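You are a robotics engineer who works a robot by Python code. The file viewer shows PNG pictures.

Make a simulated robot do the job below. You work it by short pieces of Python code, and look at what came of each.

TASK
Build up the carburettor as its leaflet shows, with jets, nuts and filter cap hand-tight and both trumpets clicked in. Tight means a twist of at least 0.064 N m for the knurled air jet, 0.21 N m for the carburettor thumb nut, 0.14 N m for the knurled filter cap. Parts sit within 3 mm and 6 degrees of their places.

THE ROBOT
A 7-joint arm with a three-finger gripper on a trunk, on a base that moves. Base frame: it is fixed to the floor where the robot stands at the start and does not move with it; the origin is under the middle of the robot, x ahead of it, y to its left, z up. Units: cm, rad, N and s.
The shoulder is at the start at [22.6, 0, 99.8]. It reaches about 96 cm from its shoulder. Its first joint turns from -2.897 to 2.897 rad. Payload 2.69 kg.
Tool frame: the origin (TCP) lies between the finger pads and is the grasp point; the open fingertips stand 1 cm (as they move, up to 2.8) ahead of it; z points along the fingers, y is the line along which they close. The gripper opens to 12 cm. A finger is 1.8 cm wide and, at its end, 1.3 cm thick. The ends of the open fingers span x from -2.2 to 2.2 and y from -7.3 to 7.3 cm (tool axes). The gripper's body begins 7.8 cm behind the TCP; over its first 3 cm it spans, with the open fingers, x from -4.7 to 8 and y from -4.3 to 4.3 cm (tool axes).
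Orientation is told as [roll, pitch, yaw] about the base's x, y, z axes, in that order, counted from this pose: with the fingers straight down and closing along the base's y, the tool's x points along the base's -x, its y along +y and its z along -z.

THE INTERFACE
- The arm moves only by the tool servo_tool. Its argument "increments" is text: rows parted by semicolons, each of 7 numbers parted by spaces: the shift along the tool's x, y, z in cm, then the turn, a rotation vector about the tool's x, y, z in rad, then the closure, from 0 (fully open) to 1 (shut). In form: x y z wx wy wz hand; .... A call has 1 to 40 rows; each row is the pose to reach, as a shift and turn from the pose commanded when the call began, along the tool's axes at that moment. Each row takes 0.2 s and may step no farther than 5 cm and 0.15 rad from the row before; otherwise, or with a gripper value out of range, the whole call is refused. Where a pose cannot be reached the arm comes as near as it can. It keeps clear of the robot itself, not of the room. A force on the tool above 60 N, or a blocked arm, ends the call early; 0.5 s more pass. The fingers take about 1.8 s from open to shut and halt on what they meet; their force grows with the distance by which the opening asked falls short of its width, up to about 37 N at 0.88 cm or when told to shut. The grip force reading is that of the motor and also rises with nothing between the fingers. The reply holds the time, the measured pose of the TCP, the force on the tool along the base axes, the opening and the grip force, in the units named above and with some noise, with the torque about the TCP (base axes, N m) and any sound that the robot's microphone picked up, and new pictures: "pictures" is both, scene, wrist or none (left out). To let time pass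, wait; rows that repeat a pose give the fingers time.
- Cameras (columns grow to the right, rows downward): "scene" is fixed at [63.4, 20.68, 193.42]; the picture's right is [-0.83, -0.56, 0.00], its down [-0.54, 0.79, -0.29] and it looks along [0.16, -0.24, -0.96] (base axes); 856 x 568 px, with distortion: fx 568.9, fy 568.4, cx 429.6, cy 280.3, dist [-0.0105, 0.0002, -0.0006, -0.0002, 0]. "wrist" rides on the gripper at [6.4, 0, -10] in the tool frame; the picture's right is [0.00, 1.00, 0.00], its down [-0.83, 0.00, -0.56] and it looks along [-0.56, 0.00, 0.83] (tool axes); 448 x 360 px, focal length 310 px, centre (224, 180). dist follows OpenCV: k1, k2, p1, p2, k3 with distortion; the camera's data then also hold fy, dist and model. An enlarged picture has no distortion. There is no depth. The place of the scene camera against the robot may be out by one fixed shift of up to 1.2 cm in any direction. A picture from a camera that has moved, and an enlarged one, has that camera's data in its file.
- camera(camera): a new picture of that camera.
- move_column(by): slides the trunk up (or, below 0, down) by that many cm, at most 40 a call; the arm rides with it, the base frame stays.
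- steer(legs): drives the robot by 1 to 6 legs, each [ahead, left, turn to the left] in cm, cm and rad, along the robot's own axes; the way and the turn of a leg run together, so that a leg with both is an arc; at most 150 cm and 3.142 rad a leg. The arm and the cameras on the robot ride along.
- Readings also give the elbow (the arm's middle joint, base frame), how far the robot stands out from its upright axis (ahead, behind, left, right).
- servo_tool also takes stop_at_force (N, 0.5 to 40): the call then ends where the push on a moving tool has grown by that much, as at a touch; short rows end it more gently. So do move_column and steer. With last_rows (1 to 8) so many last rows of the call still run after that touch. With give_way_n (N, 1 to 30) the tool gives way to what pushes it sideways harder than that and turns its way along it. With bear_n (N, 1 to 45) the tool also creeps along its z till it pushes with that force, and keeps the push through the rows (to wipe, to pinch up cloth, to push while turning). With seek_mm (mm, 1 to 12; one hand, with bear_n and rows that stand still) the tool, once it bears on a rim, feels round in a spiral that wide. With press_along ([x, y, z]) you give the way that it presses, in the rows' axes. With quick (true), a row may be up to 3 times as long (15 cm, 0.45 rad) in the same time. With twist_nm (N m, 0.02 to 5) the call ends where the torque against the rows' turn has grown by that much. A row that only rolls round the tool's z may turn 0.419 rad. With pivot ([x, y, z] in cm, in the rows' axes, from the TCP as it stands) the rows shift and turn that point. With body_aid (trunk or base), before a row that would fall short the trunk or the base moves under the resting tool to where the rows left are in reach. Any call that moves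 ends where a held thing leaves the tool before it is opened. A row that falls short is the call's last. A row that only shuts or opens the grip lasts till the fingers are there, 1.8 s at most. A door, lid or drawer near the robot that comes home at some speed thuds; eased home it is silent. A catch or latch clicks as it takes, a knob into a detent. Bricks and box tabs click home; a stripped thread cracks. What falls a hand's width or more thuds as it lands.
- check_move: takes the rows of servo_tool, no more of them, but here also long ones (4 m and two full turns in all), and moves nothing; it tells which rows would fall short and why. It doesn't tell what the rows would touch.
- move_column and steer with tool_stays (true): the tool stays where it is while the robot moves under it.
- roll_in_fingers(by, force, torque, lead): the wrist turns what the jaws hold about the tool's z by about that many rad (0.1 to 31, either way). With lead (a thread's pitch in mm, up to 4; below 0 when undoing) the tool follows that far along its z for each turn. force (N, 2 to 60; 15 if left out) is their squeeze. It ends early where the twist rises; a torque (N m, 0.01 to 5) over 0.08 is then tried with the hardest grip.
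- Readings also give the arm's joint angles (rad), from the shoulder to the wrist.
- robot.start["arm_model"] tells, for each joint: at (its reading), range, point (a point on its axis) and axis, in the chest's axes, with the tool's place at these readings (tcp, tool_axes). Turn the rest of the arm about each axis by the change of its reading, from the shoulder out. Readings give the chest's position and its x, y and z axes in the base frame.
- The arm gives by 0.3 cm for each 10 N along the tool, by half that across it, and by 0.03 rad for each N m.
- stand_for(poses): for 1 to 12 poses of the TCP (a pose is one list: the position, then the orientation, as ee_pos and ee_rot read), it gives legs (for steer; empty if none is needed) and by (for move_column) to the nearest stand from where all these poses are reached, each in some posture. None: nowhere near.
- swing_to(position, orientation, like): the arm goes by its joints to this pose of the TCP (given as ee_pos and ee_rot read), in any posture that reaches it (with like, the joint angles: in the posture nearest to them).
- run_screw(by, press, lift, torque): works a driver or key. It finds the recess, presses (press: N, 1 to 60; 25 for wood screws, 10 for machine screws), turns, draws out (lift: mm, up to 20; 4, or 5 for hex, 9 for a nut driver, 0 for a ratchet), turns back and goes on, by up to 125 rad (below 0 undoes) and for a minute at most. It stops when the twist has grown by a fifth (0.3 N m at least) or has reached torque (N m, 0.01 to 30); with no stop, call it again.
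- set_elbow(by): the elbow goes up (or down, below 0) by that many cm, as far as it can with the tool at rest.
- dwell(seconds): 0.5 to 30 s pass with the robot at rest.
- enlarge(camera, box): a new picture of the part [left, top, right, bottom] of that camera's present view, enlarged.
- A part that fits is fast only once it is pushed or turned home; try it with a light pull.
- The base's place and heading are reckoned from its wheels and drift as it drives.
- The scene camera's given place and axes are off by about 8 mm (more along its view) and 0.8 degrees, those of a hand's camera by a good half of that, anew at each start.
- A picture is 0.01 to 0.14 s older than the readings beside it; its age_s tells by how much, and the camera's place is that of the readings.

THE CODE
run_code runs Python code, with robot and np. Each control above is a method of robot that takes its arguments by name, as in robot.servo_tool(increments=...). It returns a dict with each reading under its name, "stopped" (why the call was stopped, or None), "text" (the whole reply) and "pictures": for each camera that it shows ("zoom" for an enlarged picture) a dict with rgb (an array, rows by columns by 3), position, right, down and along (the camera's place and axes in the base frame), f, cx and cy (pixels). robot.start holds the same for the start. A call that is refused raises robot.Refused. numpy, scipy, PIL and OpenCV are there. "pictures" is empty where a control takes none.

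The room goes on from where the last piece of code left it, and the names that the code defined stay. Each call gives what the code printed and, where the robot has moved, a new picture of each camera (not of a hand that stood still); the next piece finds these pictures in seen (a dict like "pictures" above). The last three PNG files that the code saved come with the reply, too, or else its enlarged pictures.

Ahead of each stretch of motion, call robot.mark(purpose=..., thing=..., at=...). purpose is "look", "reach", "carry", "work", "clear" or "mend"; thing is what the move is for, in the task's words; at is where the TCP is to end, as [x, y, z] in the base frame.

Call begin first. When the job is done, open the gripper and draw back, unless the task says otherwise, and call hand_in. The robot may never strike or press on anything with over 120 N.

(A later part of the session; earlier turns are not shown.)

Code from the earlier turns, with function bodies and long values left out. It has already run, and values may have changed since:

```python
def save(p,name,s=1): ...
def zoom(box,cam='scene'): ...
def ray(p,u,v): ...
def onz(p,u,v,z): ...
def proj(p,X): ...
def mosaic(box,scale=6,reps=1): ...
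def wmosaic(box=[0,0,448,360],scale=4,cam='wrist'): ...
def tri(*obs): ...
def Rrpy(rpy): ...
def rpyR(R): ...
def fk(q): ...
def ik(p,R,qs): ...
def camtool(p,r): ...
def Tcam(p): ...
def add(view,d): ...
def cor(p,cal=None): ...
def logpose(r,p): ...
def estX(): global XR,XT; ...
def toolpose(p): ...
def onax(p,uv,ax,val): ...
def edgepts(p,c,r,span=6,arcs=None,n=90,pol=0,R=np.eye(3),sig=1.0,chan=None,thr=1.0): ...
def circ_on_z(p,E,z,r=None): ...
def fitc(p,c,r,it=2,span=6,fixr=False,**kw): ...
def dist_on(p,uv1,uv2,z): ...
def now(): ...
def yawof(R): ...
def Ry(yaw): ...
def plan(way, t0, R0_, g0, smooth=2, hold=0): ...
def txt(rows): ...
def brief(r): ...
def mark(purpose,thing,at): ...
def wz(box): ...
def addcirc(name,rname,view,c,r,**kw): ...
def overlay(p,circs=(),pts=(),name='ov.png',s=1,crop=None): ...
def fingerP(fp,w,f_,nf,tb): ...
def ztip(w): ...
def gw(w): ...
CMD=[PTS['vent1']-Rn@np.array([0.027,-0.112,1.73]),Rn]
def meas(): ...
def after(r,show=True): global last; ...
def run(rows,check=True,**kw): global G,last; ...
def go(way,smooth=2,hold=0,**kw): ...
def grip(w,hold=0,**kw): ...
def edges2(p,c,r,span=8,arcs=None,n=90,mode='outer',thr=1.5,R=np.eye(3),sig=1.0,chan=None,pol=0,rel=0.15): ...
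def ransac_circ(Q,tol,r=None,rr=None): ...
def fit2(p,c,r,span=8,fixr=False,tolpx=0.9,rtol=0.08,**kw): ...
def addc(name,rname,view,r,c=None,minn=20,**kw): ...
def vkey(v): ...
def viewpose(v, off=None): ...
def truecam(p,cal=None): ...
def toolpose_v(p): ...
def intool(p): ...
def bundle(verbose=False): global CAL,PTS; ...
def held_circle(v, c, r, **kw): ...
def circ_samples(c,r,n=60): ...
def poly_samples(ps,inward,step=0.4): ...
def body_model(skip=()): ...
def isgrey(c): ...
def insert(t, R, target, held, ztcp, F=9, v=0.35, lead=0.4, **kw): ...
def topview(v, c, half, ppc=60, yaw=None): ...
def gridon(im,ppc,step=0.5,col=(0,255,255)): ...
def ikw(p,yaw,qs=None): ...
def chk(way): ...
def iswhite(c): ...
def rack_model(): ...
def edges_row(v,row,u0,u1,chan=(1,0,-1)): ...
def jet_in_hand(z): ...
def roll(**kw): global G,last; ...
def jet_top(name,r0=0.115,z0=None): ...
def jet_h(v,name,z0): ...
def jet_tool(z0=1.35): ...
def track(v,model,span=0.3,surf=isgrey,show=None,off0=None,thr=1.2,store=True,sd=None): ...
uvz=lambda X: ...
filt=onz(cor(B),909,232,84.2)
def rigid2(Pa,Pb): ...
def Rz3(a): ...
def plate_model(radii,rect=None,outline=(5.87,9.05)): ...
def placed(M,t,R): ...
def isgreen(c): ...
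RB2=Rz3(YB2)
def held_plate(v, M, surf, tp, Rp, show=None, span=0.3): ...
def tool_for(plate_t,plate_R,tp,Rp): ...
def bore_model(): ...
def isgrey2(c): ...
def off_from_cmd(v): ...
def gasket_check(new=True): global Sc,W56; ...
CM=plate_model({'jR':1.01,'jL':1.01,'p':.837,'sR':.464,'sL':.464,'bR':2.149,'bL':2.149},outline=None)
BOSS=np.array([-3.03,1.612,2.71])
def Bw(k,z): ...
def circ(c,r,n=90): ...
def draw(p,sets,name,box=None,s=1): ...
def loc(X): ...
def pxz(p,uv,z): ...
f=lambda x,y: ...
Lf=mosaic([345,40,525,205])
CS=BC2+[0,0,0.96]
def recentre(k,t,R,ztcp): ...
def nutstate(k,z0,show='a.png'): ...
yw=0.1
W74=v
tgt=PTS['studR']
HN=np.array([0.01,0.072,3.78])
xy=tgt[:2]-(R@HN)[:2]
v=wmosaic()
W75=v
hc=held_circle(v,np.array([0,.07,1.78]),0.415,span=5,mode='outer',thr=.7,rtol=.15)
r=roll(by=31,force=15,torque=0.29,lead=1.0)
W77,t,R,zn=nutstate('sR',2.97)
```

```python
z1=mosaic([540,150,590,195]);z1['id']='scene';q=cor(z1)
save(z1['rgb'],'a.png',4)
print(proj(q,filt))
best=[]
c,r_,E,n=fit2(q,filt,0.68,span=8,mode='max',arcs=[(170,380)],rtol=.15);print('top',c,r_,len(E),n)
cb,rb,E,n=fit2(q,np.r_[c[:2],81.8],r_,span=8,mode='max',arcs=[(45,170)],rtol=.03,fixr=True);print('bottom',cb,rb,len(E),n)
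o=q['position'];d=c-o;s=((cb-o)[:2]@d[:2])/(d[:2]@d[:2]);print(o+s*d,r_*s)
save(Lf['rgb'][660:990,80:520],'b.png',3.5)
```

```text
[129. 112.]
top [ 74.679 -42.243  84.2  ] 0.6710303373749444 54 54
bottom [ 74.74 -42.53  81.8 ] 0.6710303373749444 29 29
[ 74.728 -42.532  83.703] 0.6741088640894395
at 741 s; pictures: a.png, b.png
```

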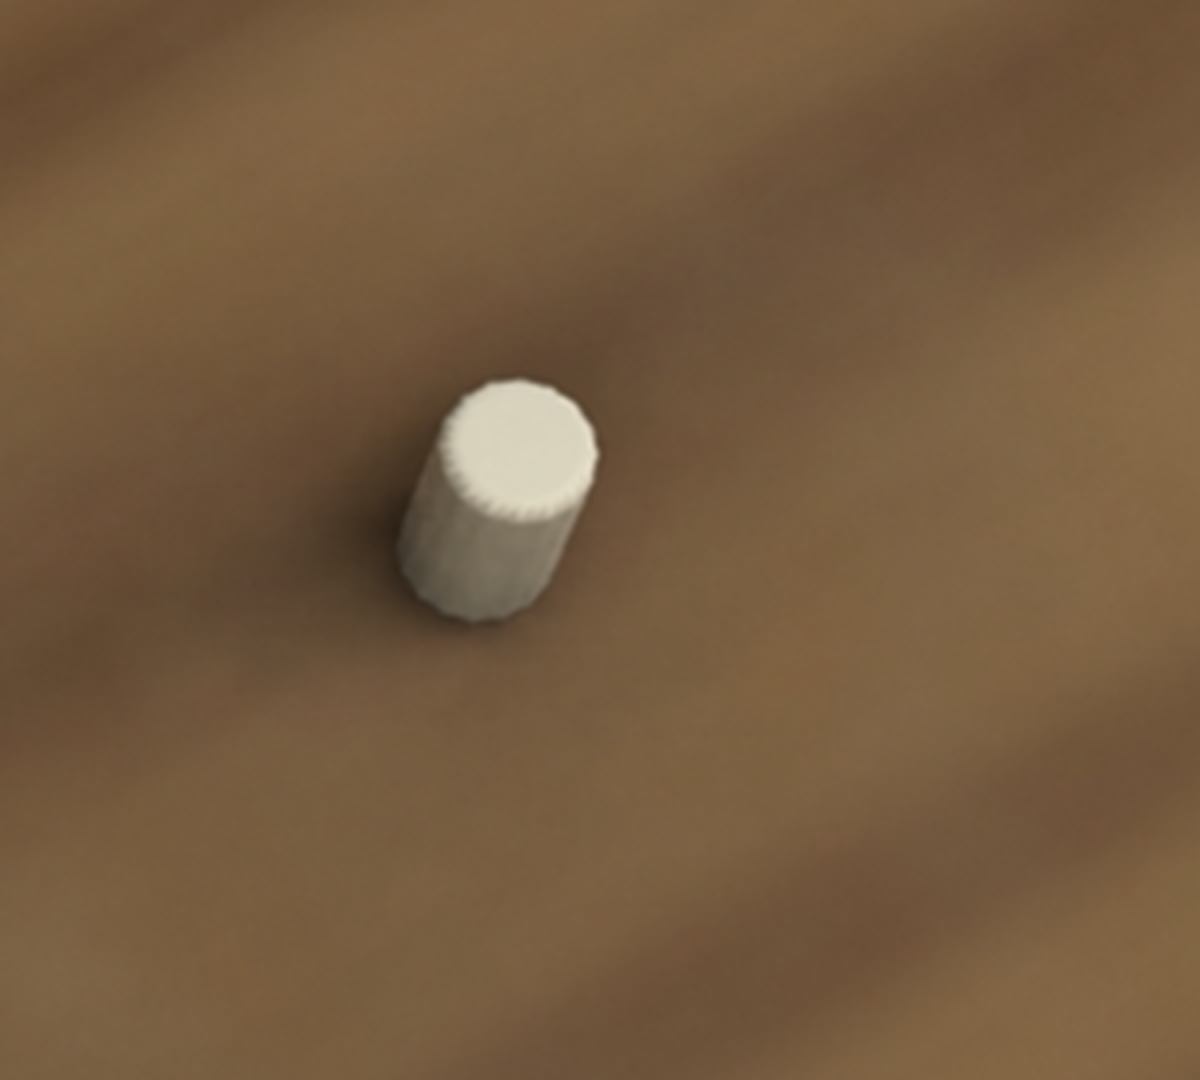

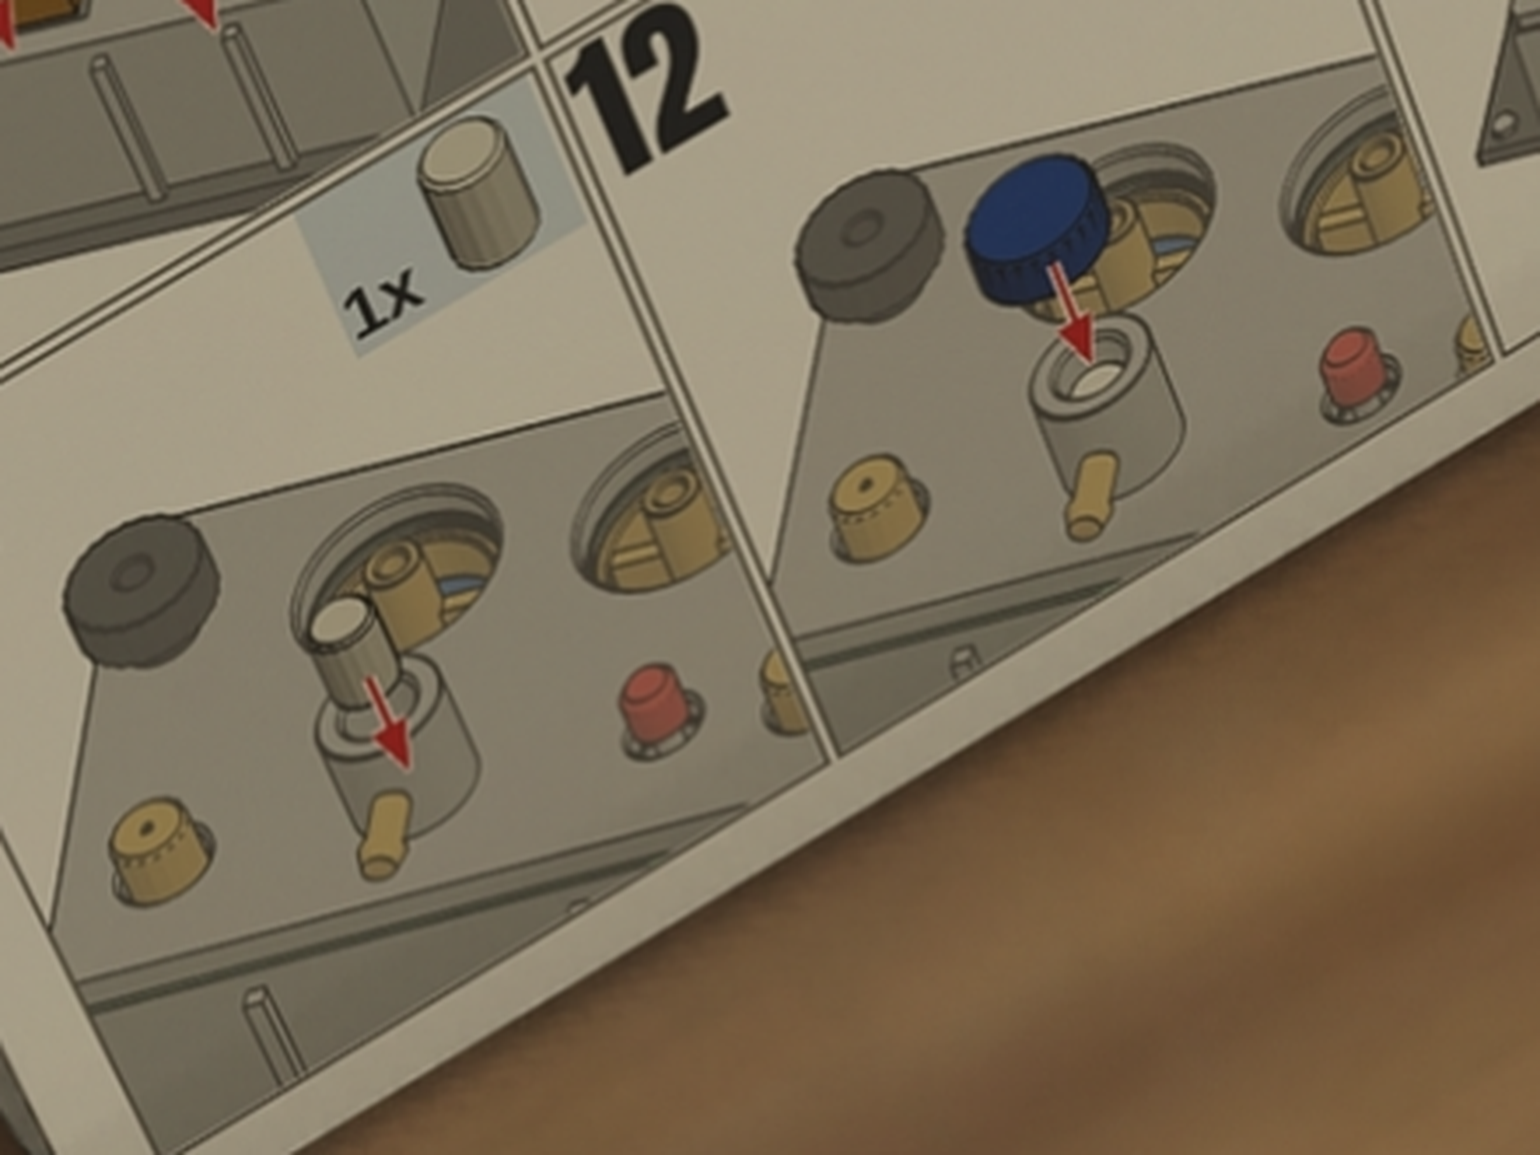

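```python
CMD[0]=t.copy();CMD[1]=R.copy()
p0=t.copy()
filt=np.array([74.73,-42.45,83.72])
hov=filt+[0,0,5.0]
mark('reach','filter',filt+[0,0,2.05])
yw=0.45
way=[(p0+[0,0,2.8],0.55,gw(4.1),1.4),(p0+(hov-p0)*[.2,.2,0]+[0,0,3.0],0.52,gw(3.8),4),(hov+(p0-hov)*[.15,.15,0]+[0,0,2.5],yw,gw(3.0),4.5),(hov,yw,gw(3.0),2)]
r=go(way,smooth=2,hold=1)
v=wmosaic([140,40,330,220]);W78=v;save(v['rgb'],'a.png',1.5)
p=cor(v);t,R=toolpose_v(v)
m=v['rgb'].min(2)>150;yy,xx=np.nonzero(m);uv=(xx.mean(),yy.mean());print(uv,len(xx),proj(p,filt))
c0=onz(p,*uv,83.72)
c,r_,E,n=fit2(p,c0,.675,span=10,mode='max',arcs=[(-20,200)],tolpx=1.5,rtol=.12);print(c,r_,len(E),n,R.T@(c-t),t,t-CMD[0])
```

```text
cmd [ 74.73 -42.45  88.72] [0.   0.   0.45] meas-cmd [-0.06  -0.041  0.103] [ 0.005 -0.003 -0.001]
   F [0.8, -0.2, 0.5] M [0.04, -0.01, -0.02] w 2.95 ff 0.0 t 744.9 stopped None
   q [0.265, 1.827, 1.637, 1.166, 1.309, 1.616, 0.881] elbow [80.02, -6.74, 109.98] trunk [-58.8, 2.6]
    ["joints allow a turn about the tool's z of: [2.094, -4.014]"]
(np.float64(361.2103092783505), np.float64(253.8639175257732)) 485 [368.275 286.937]
[ 74.638 -42.409  83.72 ] 0.6620992764131123 44 50 [-0.011  0.031  5.127] [ 74.641 -42.472  88.846] [-0.089 -0.022  0.126]
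at 745 s; pictures: scene, wrist, a.png
```

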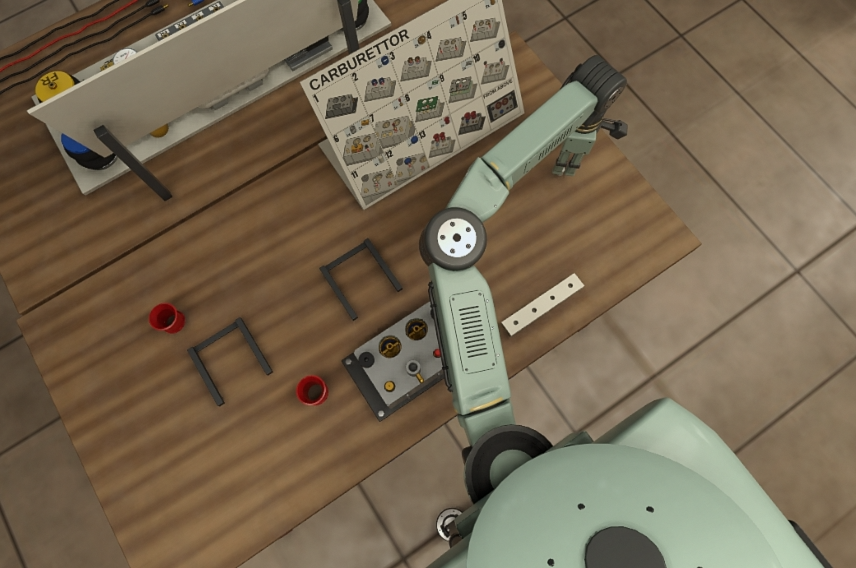

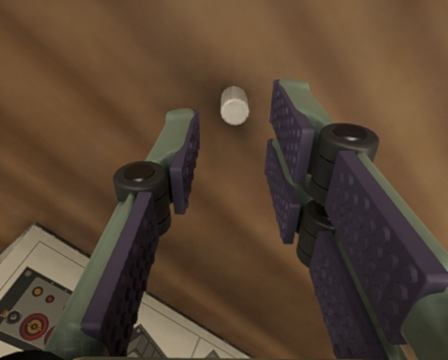

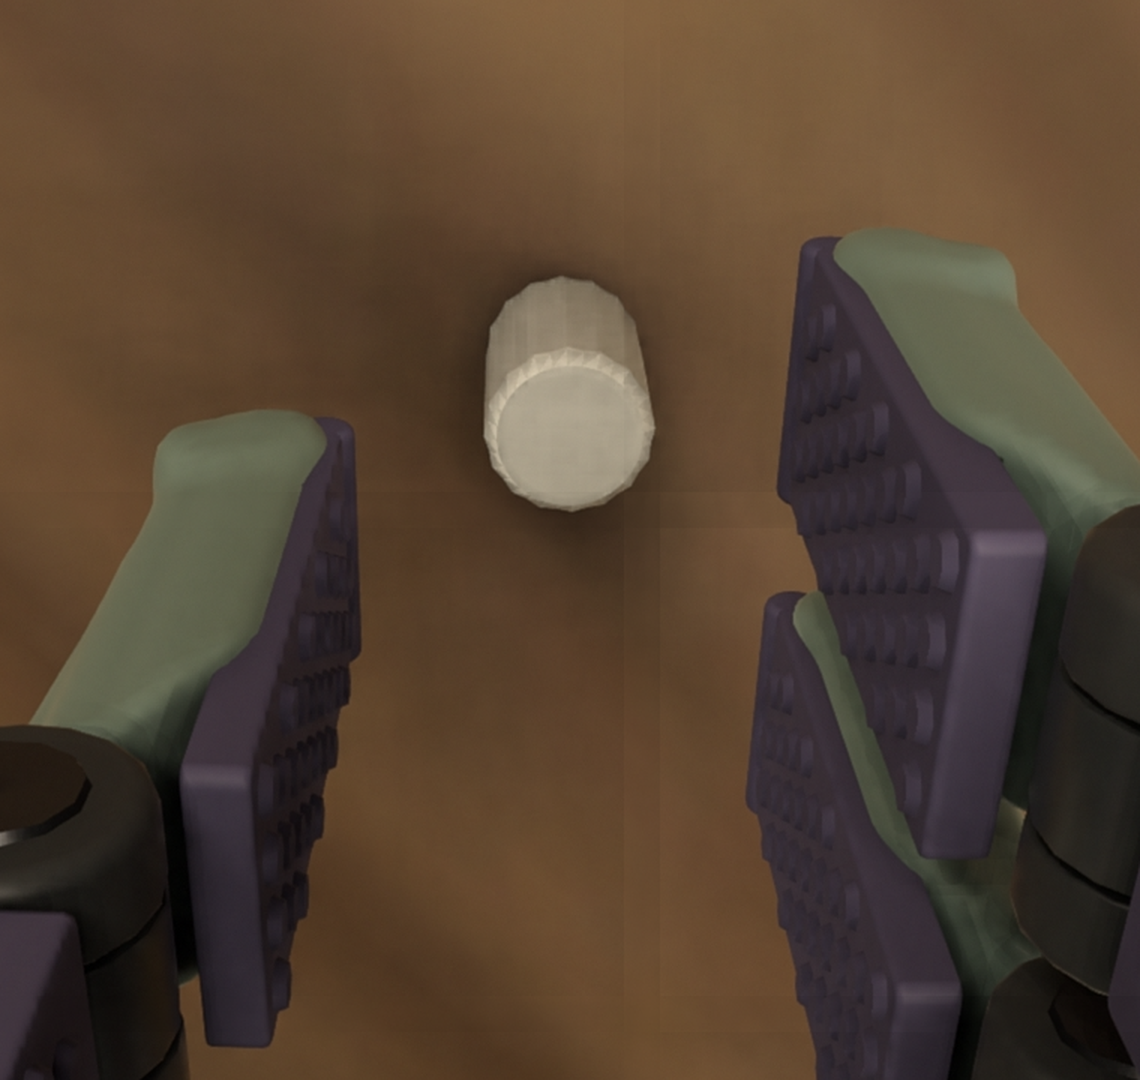

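```python
b=onz(p,563/1.5,277/1.5,81.8);print('bottom near edge',R.T@(b-t))
ct,rt,E,n=fit2(p,c,.58,span=3,mode='max',arcs=[(150,390)],tolpx=1,rtol=.08);print(R.T@(ct-t),rt,len(E),n)
dx,dy,dz=-0.03,-0.07,5.13-1.95
mark('reach','filter',CMD[0]+CMD[1]@[dx,dy,dz])
g=gw(3.0)
r=run([[dx*.6,dy*.6,1.0,0,0,0,g],[dx,dy,2.0,0,0,0,gw(2.8)],[dx,dy,2.8,0,0,0,gw(2.5)],[dx,dy,dz,0,0,0,gw(2.2)],[dx,dy,dz,0,0,0,gw(1.7)],[dx,dy,dz,0,0,0,gw(1.3)],[dx,dy,dz,0,0,0,gw(0.82)],[dx,dy,dz,0,0,0,gw(0.82)]])
v=wmosaic([170,70,300,200],5);W79=v;save(v['rgb'],'a.png',1.7)
hc=held_circle(v,np.array([0,.1,1.95]),rt,span=6,mode='max',arcs=[(180,360),(60,120)],rtol=.06);print(hc)
```

```text
bottom near edge [0.61  0.066 7.045]
[-0.012  0.03   5.127] 0.6258576166514748 34 54
cmd [ 74.787 -42.5    85.54 ] [0.   0.   0.45] meas-cmd [0.128 0.036 0.075] [ 0.002  0.002 -0.   ]
   F [-0.1, -0.6, 0.0] M [0.04, 0.0, -0.02] w 1.31 ff 17.4 t 747.5 stopped None
   q [0.255, 1.785, 1.66, 1.194, 1.335, 1.567, 0.869] elbow [80.61, -6.78, 108.55] trunk [-58.8, 2.6]
    ['mean force: [0.18, -0.01, 0.1]', "joints allow a turn about the tool's z of: [2.094, -4.014]"]
(array([0.232, 0.048, 1.317]), array([ 0.213,  0.052,  1.355, -0.008,  0.024]), 32, 59)
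at 748 s; pictures: scene, wrist, a.png
```

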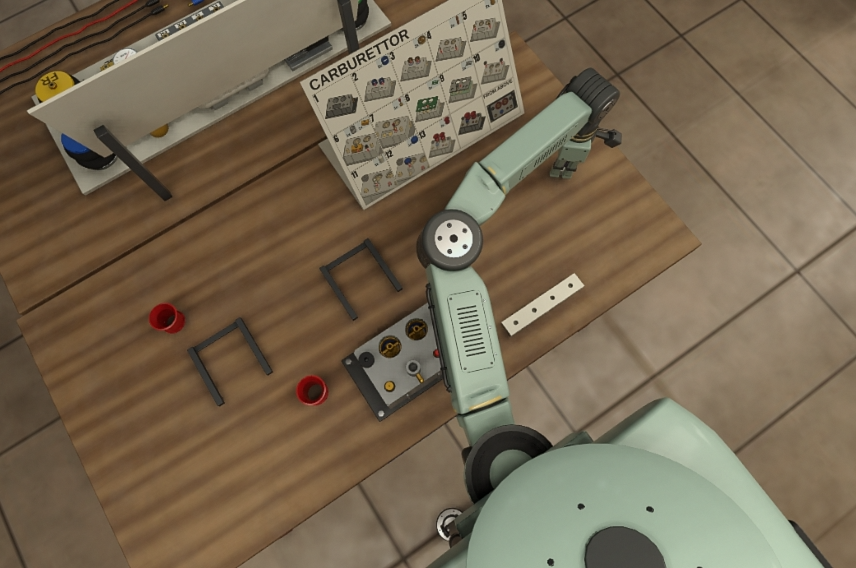

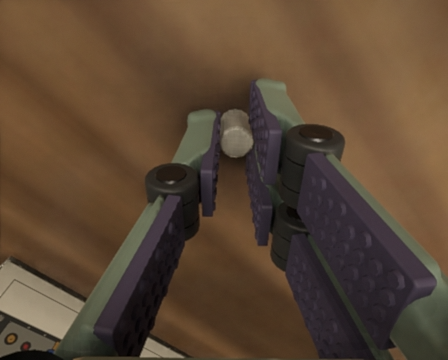

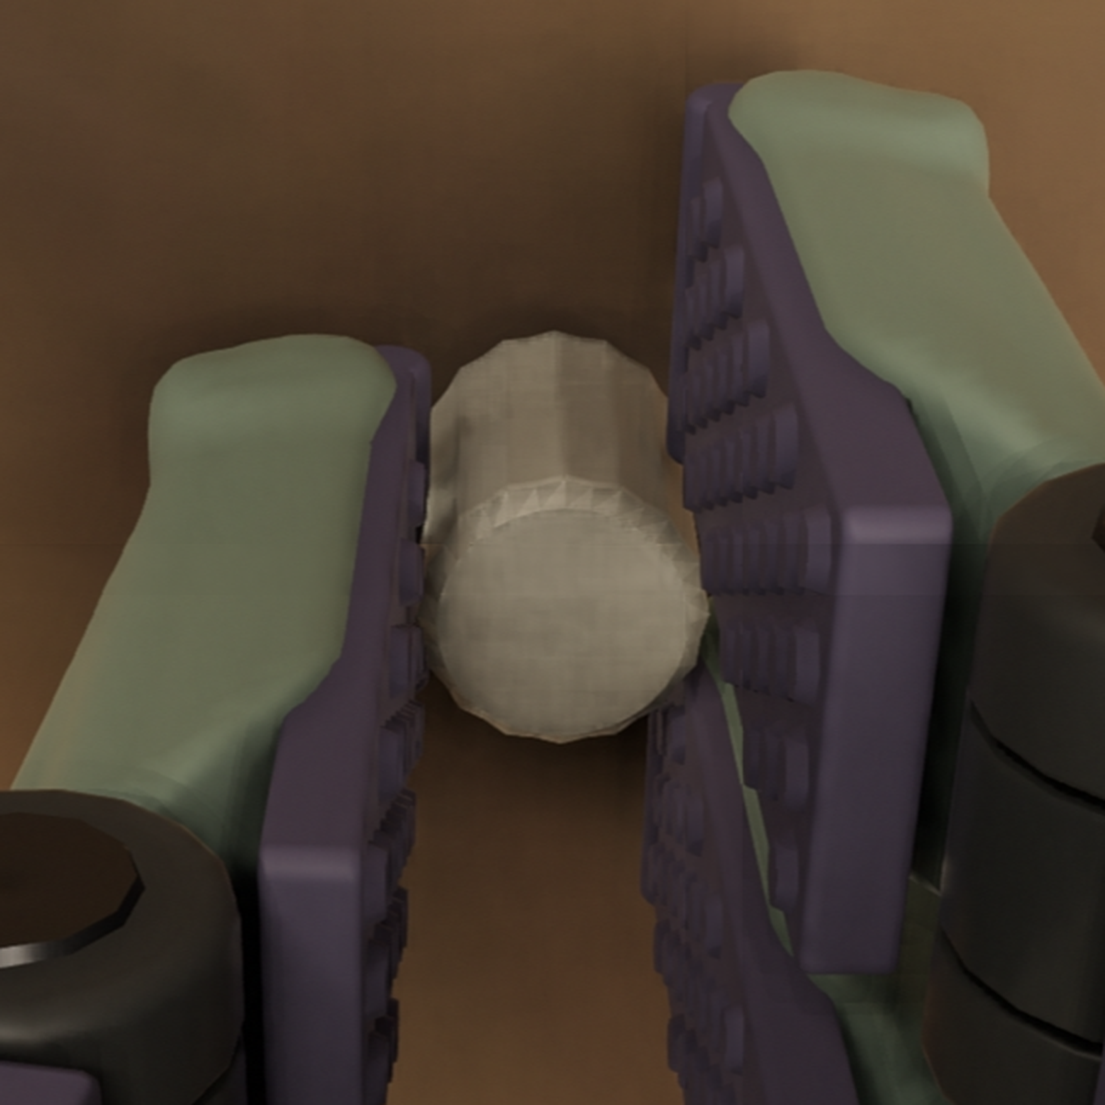

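```python
def filt_in_hand(v,zt=2.03,zb=3.87):
    q=intool(v)
    c1,r1,E,n=fit2(q,np.array([0,.08,zt]),.67,span=9,mode='max',arcs=[(20,160)],tolpx=2,rtol=.05,fixr=True);print('top',c1,len(E),n)
    c2,r2,E,n=fit2(q,np.array([0,.08,zb]),.67,span=9,mode='max',arcs=[(205,335)],tolpx=2,rtol=.05,fixr=True);print('bot',c2,len(E),n)
    return c1,c2
filt_in_hand(W79)
q=intool(W78);zt=5.127+.08
print(fit2(q,np.array([0,.03,zt]),.67,span=9,mode='max',arcs=[(20,160)],tolpx=2,rtol=.05,fixr=True)[0],fit2(q,np.array([-.05,.05,7.045]),.67,span=9,mode='max',arcs=[(205,335)],tolpx=2,rtol=.05,fixr=True)[0],R.T@[0,0,-1])
```

```text
top [-0.114  0.091  2.03 ] 29 34
bot [-0.118  0.066  3.87 ] 32 32
[-0.133  0.067  5.207] [-0.059  0.076  7.045] [ 0.003 -0.005  1.   ]
at 748 s; pictures: none, as the robot has not moved
```

```python
q=intool(W79)
draw(q,[circ(np.array([-.114,.09,2.03]),.67,40),circ(np.array([-.118,.066,3.87]),.67,40),circ(np.array([-.114,.09,1.95]),.58,40)],'a.png',[200,160,460,460],4)
q=intool(W78)
draw(q,[circ(np.array([-.05,.04,5.207]),.67,40),circ(np.array([-.059,.076,7.045]),.67,40),circ(np.array([-.05,.04,5.127]),.58,40)],'b.png',[300,160,460,360],5)
print(W78['f'],W78['cx'],W78['cy'],W79['f'],W79['cx'],W79['cy'])
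```

```text
1238.4 336 560 1548.0 270 550
at 748 s; pictures: a.png, b.png
```

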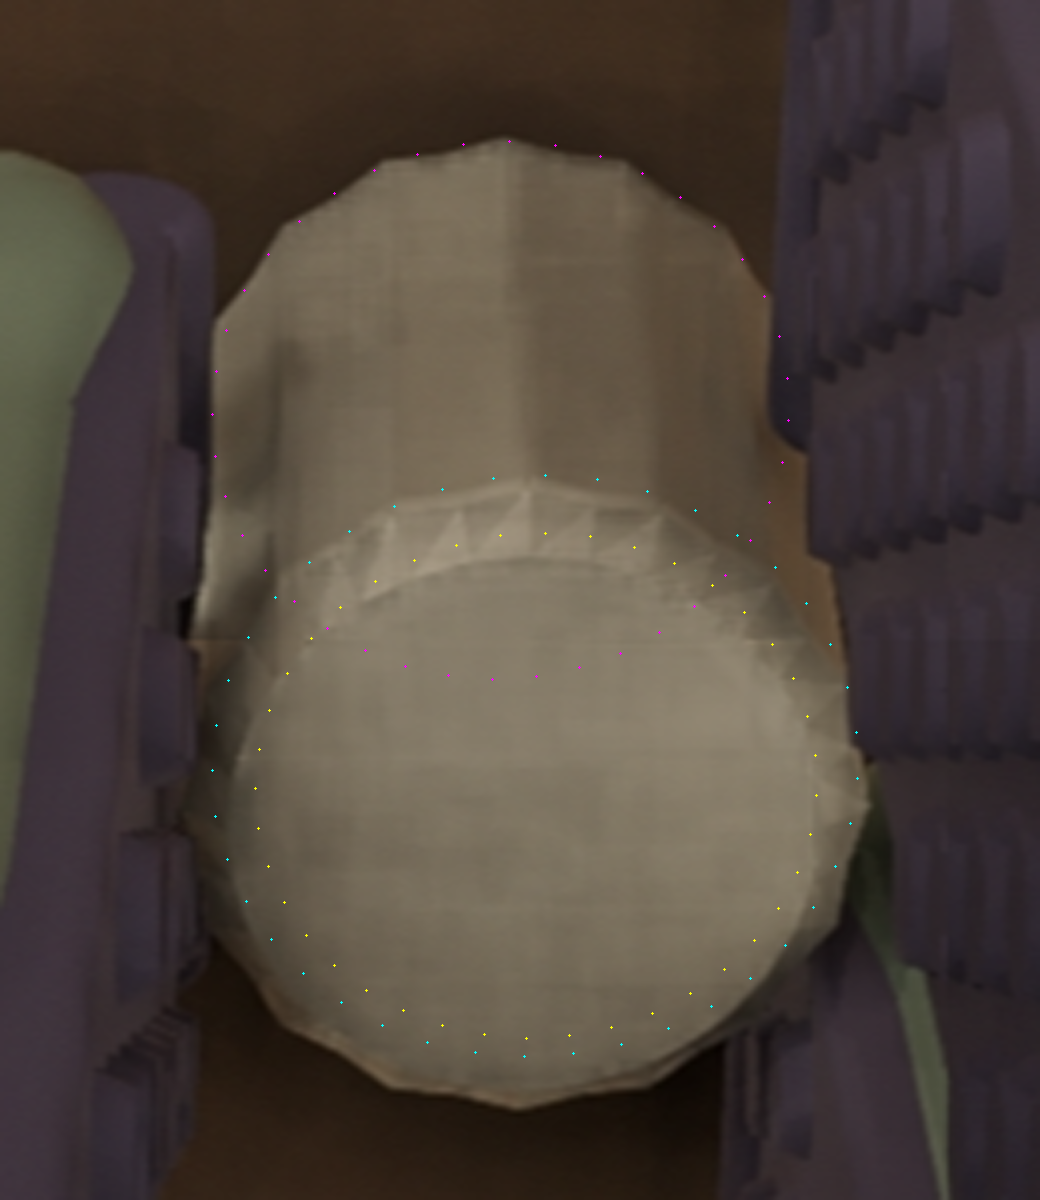

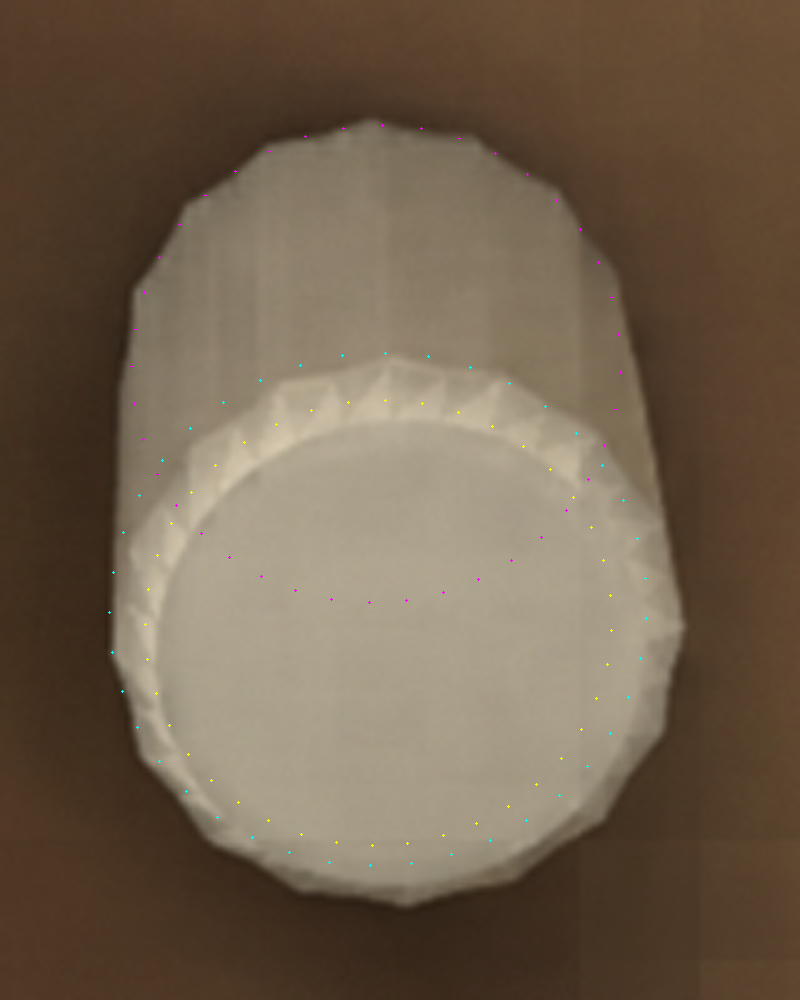

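```python
HF=np.array([-0.05,0.065,3.72])
BT=CS+RB2@np.array(BOSS);print(BT,BOSS)
p0=CMD[0].copy()
yw=0.55
hov=BT-Ry(yw)@HF+[0,0,2.3]
mark('carry','filter',hov-[0,0,3.15])
way=[(p0+[0,0,3.0],0.45,None,1.5),(p0+(hov-p0)*[.3,.3,.8],0.48,None,4),(p0+(hov-p0)*[.8,.8,1.03],yw,None,4.3),(hov,yw,None,2)]
r=go(way,smooth=2,hold=1)
v=wmosaic();W80=v
t,R=track(v,placed(CM,CS,RB2),surf=isgrey2,off0=off_from_cmd(v),span=0.3,show='a.png')
print(t,t-CMD[0],R.T@(BT-t))
p=cor(v)
c,r_,E,n=fit2(p,BT,.845,span=6,mode='max',arcs=[(170,370)],rtol=.05);print(c-BT,r_,len(E),n)
```

```text
[76.255 10.755 92.49 ] [-3.03   1.612  2.71 ]
cmd [76.246 10.673 98.51 ] [0.   0.   0.55] meas-cmd [-0.021 -0.021  0.074] [0.002 0.004 0.   ]
   F [0.0, 0.1, -0.5] M [-0.02, 0.05, 0.05] w 1.31 ff 18.1 t 752.3 stopped None
   q [-1.422, 1.813, 0.86, 2.449, 0.85, 1.791, 1.005] elbow [73.82, 45.26, 111.88] trunk [-58.8, 2.6]
    ["joints allow a turn about the tool's z of: [2.094, -0.524]"]
track: 99/109 inl, rms 0.45 off [-0.031 -0.008 -0.092  0.015  0.019  0.195]
[76.218 10.667 98.555] [-0.028 -0.006  0.046] [-0.097  0.052  6.065]
[-0.003  0.023  0.   ] 0.8588087943689455 43 51
at 752 s; pictures: scene, wrist, a.png
```

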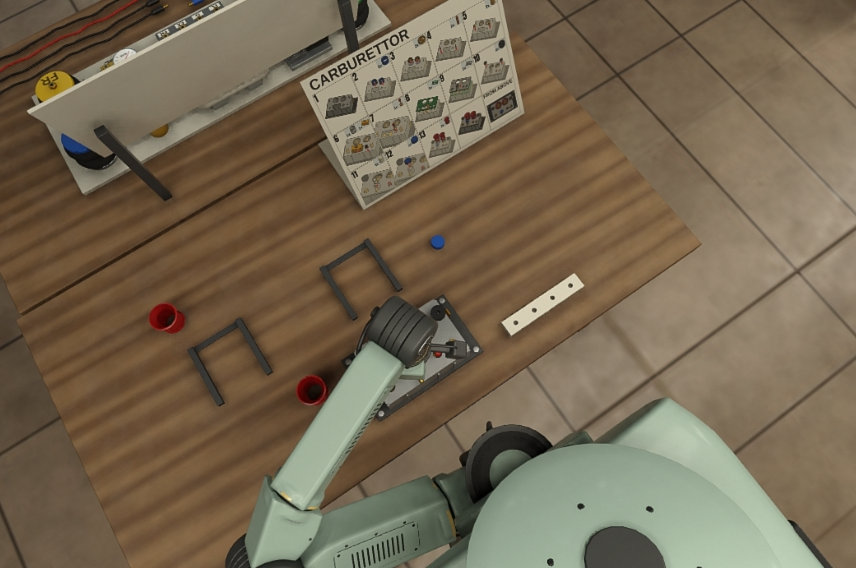

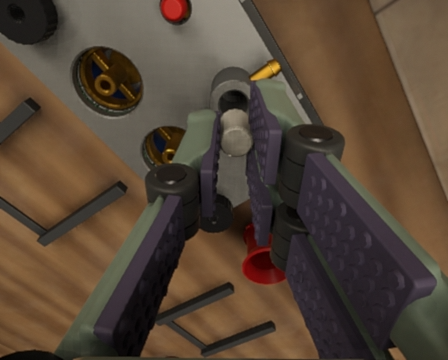

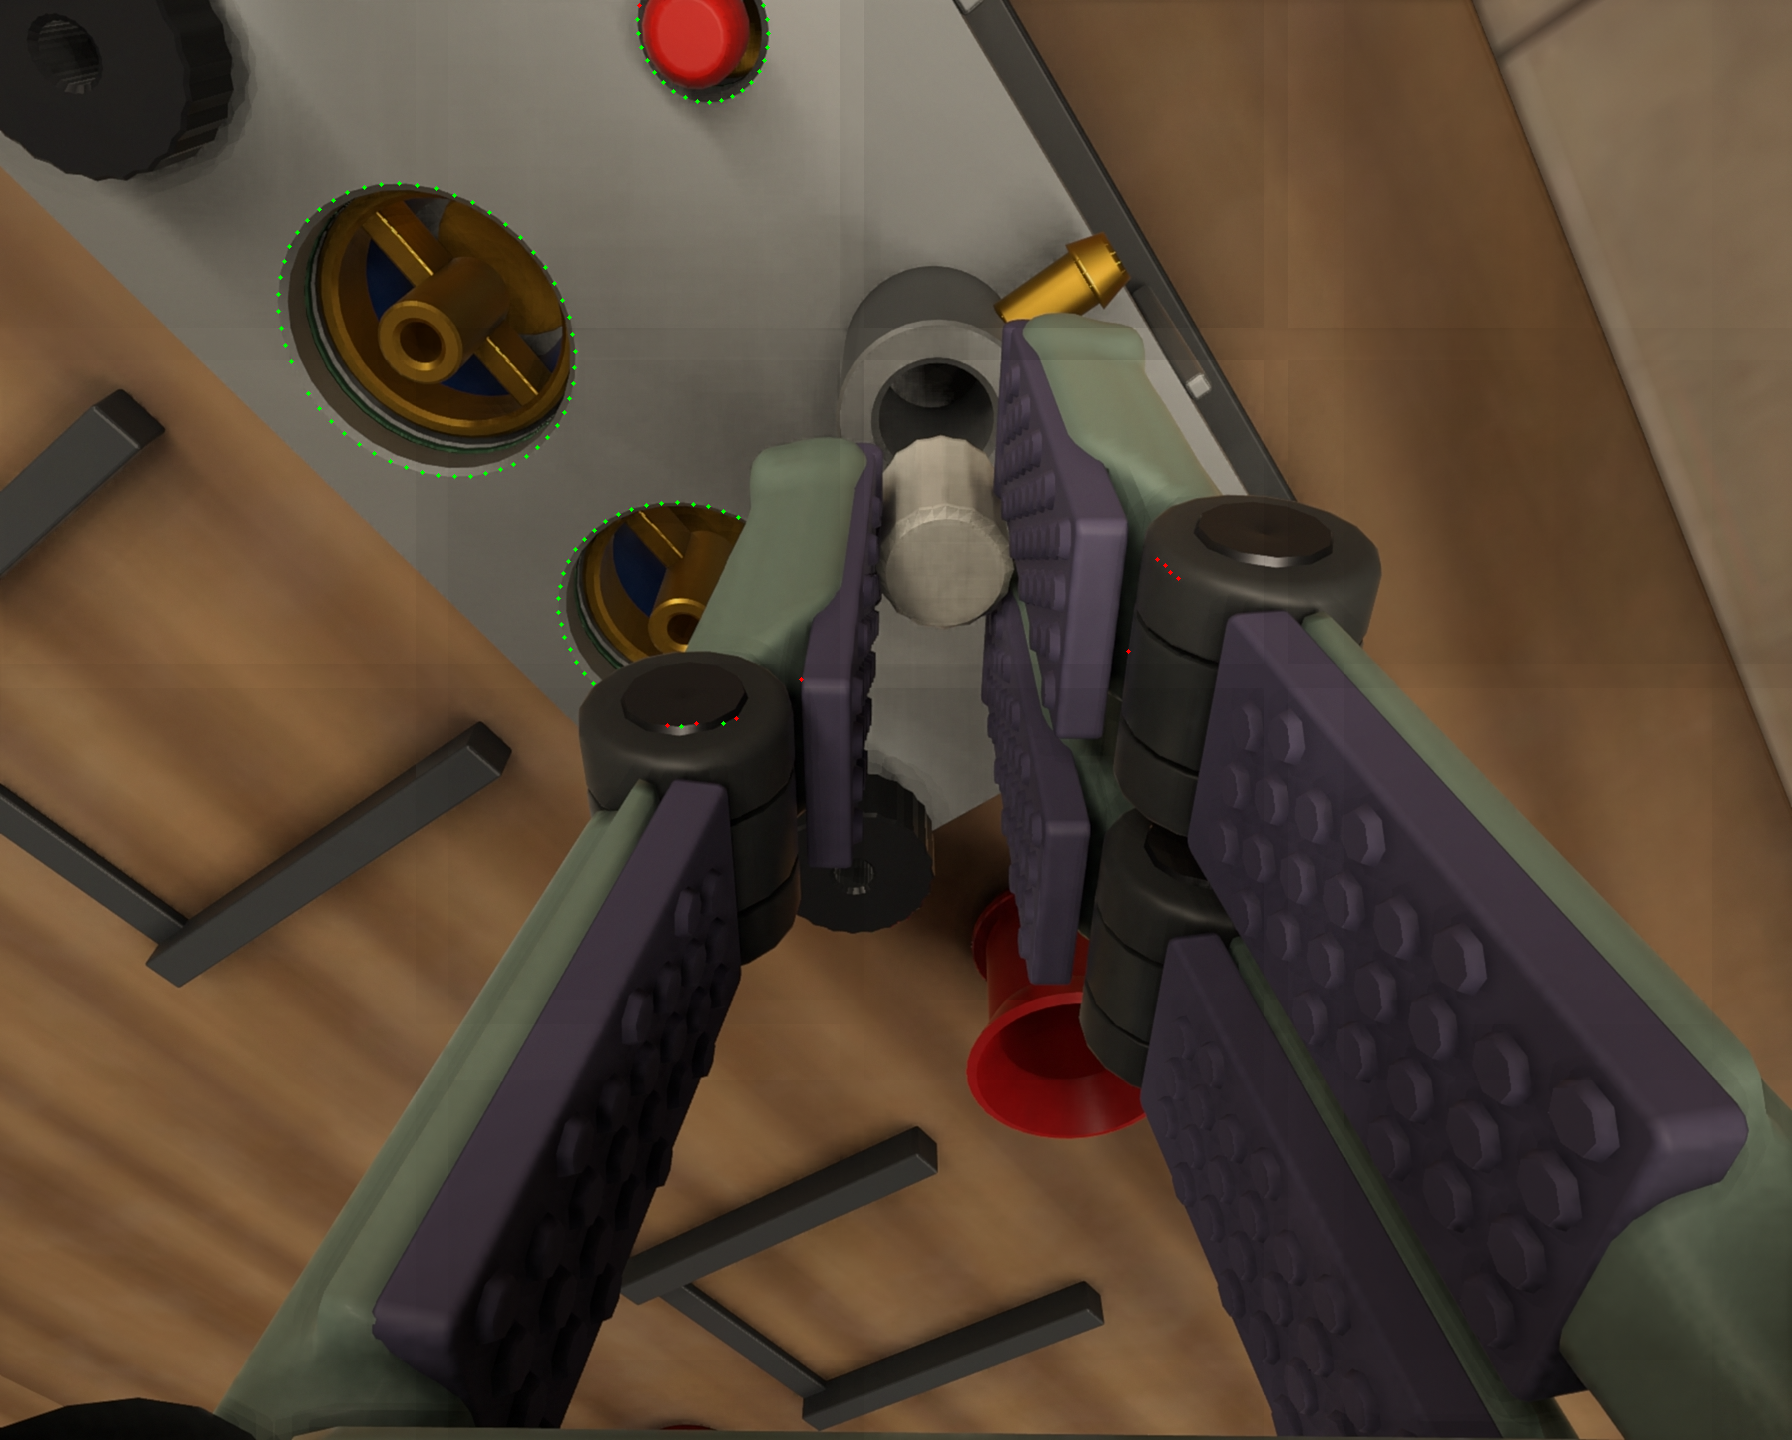

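```python
tgt=BT+(c-BT)*0.5
CMD[0]=t.copy()
xy=tgt[:2]-(R@HF)[:2]
mark('carry','filter',np.r_[xy,95.33])
r=go([(np.r_[xy,t[2]-1.0],None,None,0.5),(np.r_[xy,96.6],None,None,0.45),(np.r_[xy,95.33],None,None,0.18)],smooth=1,stop_at_force=4)
v=wmosaic();W81=v
t,R=track(v,placed(CM,CS,RB2),surf=isgrey2,off0=off_from_cmd(v),span=0.25)
save(v['rgb'][250:750,700:1200],'a.png',2)
print(t,'bottom rel boss top',t+R@HF-BT)
```

```text
cmd [76.238 10.63  95.53 ] [0.001 0.004 0.55 ] meas-cmd [0. 0. 0.] [0. 0. 0.]
   F [0.2, -1.4, 0.2] M [-0.02, -0.01, -0.02] w 1.31 ff 17.9 t 755.8 stopped stopped in row 15: the force on the tool changed by as much as was asked; the commanded pose now lies on the row's line, as far along as the tool got
   q [-1.433, 1.778, 0.937, 2.512, 0.923, 1.745, 1.002] elbow [74.06, 45.86, 110.78] trunk [-58.9, 2.4]
    ["joints allow a turn about the tool's z of: [2.094, -0.698]", "stopped in row 15: the force on the tool changed by as much as was asked; the commanded pose now lies on the row's line, as far along as the tool got"]
track: 88/106 inl, rms 0.46 off [ 0.05   0.035 -0.049 -0.112  0.052  0.395]
[76.274 10.687 95.491] bottom rel boss top [ 0.014  0.015 -0.718]
at 756 s; pictures: scene, wrist, a.png
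```

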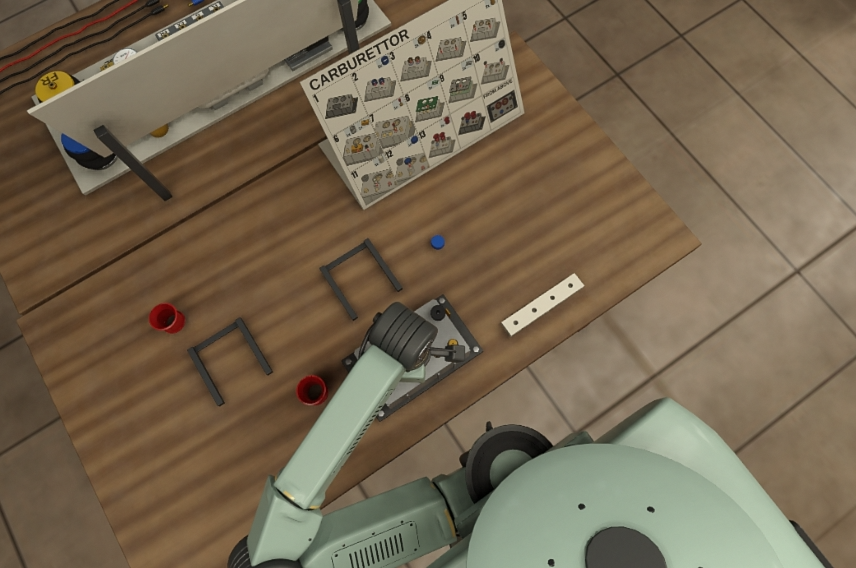

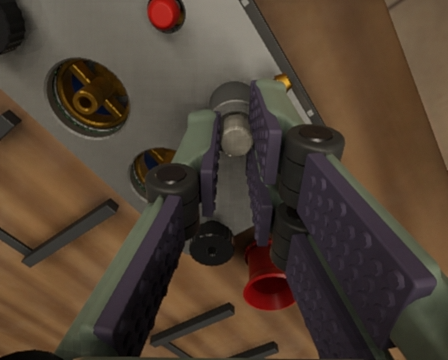

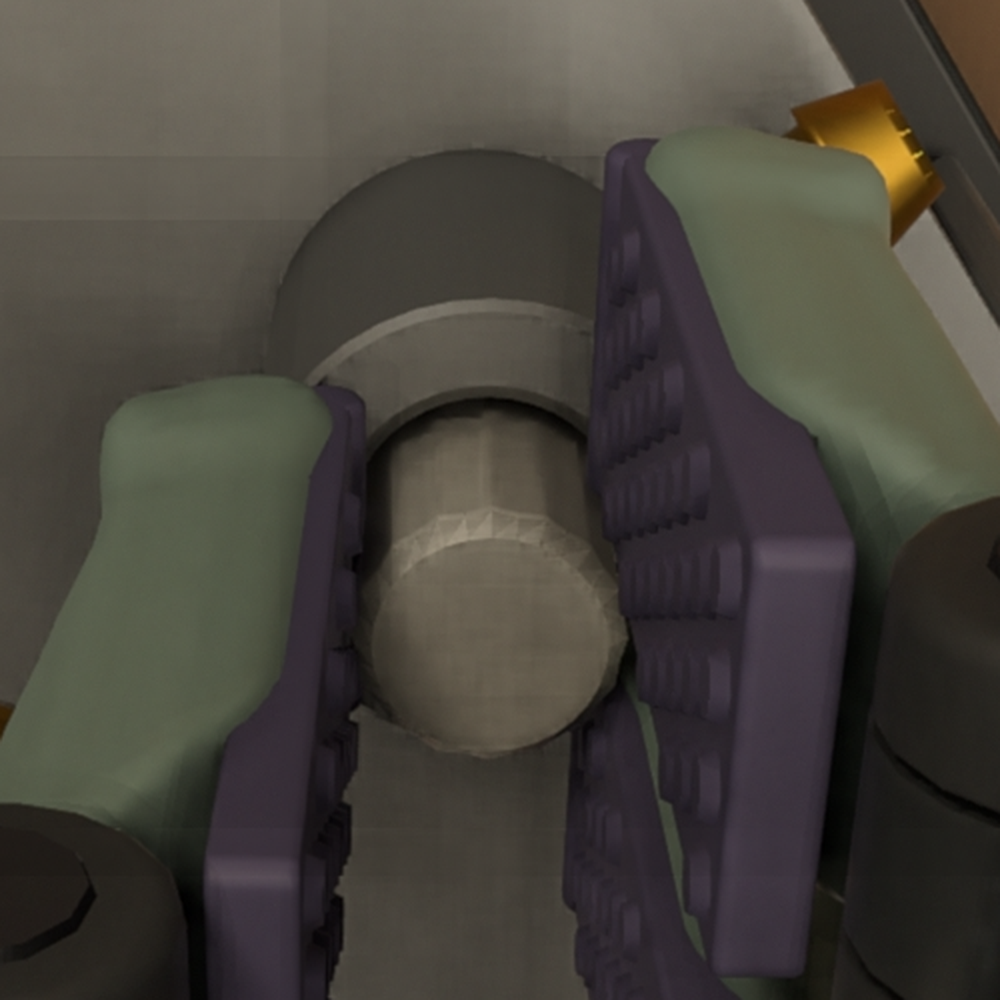

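```python
CMD[0]=t.copy();CMD[1]=Ry(0.55)
mark('clear','filter',t+[0,0,1.8])
r=run([[0,0,-0.04,0,0,0,gw(1.7)],[0,0,-0.1,0,0,0,gw(2.3)],[0,0,-0.12,0,0,0,gw(2.6)],[0,0,-0.7,0,0,0,gw(3.2)],[0,0,-1.4,0,0,0,gw(3.8)],[0,0,-1.8,0,0,0,gw(4.2)]])
v=wmosaic();W82=v
t,R=track(v,placed(CM,CS,RB2),surf=isgrey2,off0=off_from_cmd(v),span=0.25)
save(v['rgb'][200:700,700:1200],'a.png',2)
q=cor(mosaic([415,220,462,265])|{'id':'scene'})
c,r_,E,n=fit2(q,PTS['cap'],1.33,span=5,mode='max',arcs=[(170,370)],tolpx=1.5);print(c,r_,len(E),n)
save(q['rgb'],'b.png',4)
for W in (W74,W75):
    p=cor(W);c,r_,E,n=fit2(p,PTS['cap'],1.33,span=12,mode='max',arcs=[(40,220)],tolpx=1.5);print(c,r_,len(E),n)
draw(cor(W75),[circ(PTS['cap'],1.33,40),circ(np.r_[PTS['cap'][:2],82.2],1.33,40),circ(np.r_[PTS['cap'][:2],81.8],.75,40)],'c.png',[40,590,300,800],4)
```

```text
cmd [76.274 10.687 97.291] [0.   0.   0.55] meas-cmd [-0.017  0.047  0.095] [ 0.    -0.     0.001]
   F [0.3, -0.7, -0.1] M [0.01, 0.01, -0.02] w 4.09 ff 0.1 t 757.9 stopped None
   q [-1.429, 1.799, 0.888, 2.477, 0.881, 1.773, 1.005] elbow [74.17, 45.69, 111.5] trunk [-58.9, 2.4]
    ["joints allow a turn about the tool's z of: [2.094, -0.524]"]
track: 99/114 inl, rms 0.48 off [ 0.102 -0.005 -0.056  0.077  0.052  0.04 ]
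[ 87.659 -14.367  83.363] 1.365502315353671 51 51
[ 87.656 -14.387  83.363] 1.3593283270825756 45 45
[ 87.641 -14.279  83.363] 1.3653778108136536 45 45
at 758 s; pictures: scene, wrist, a.png, b.png, c.png
```

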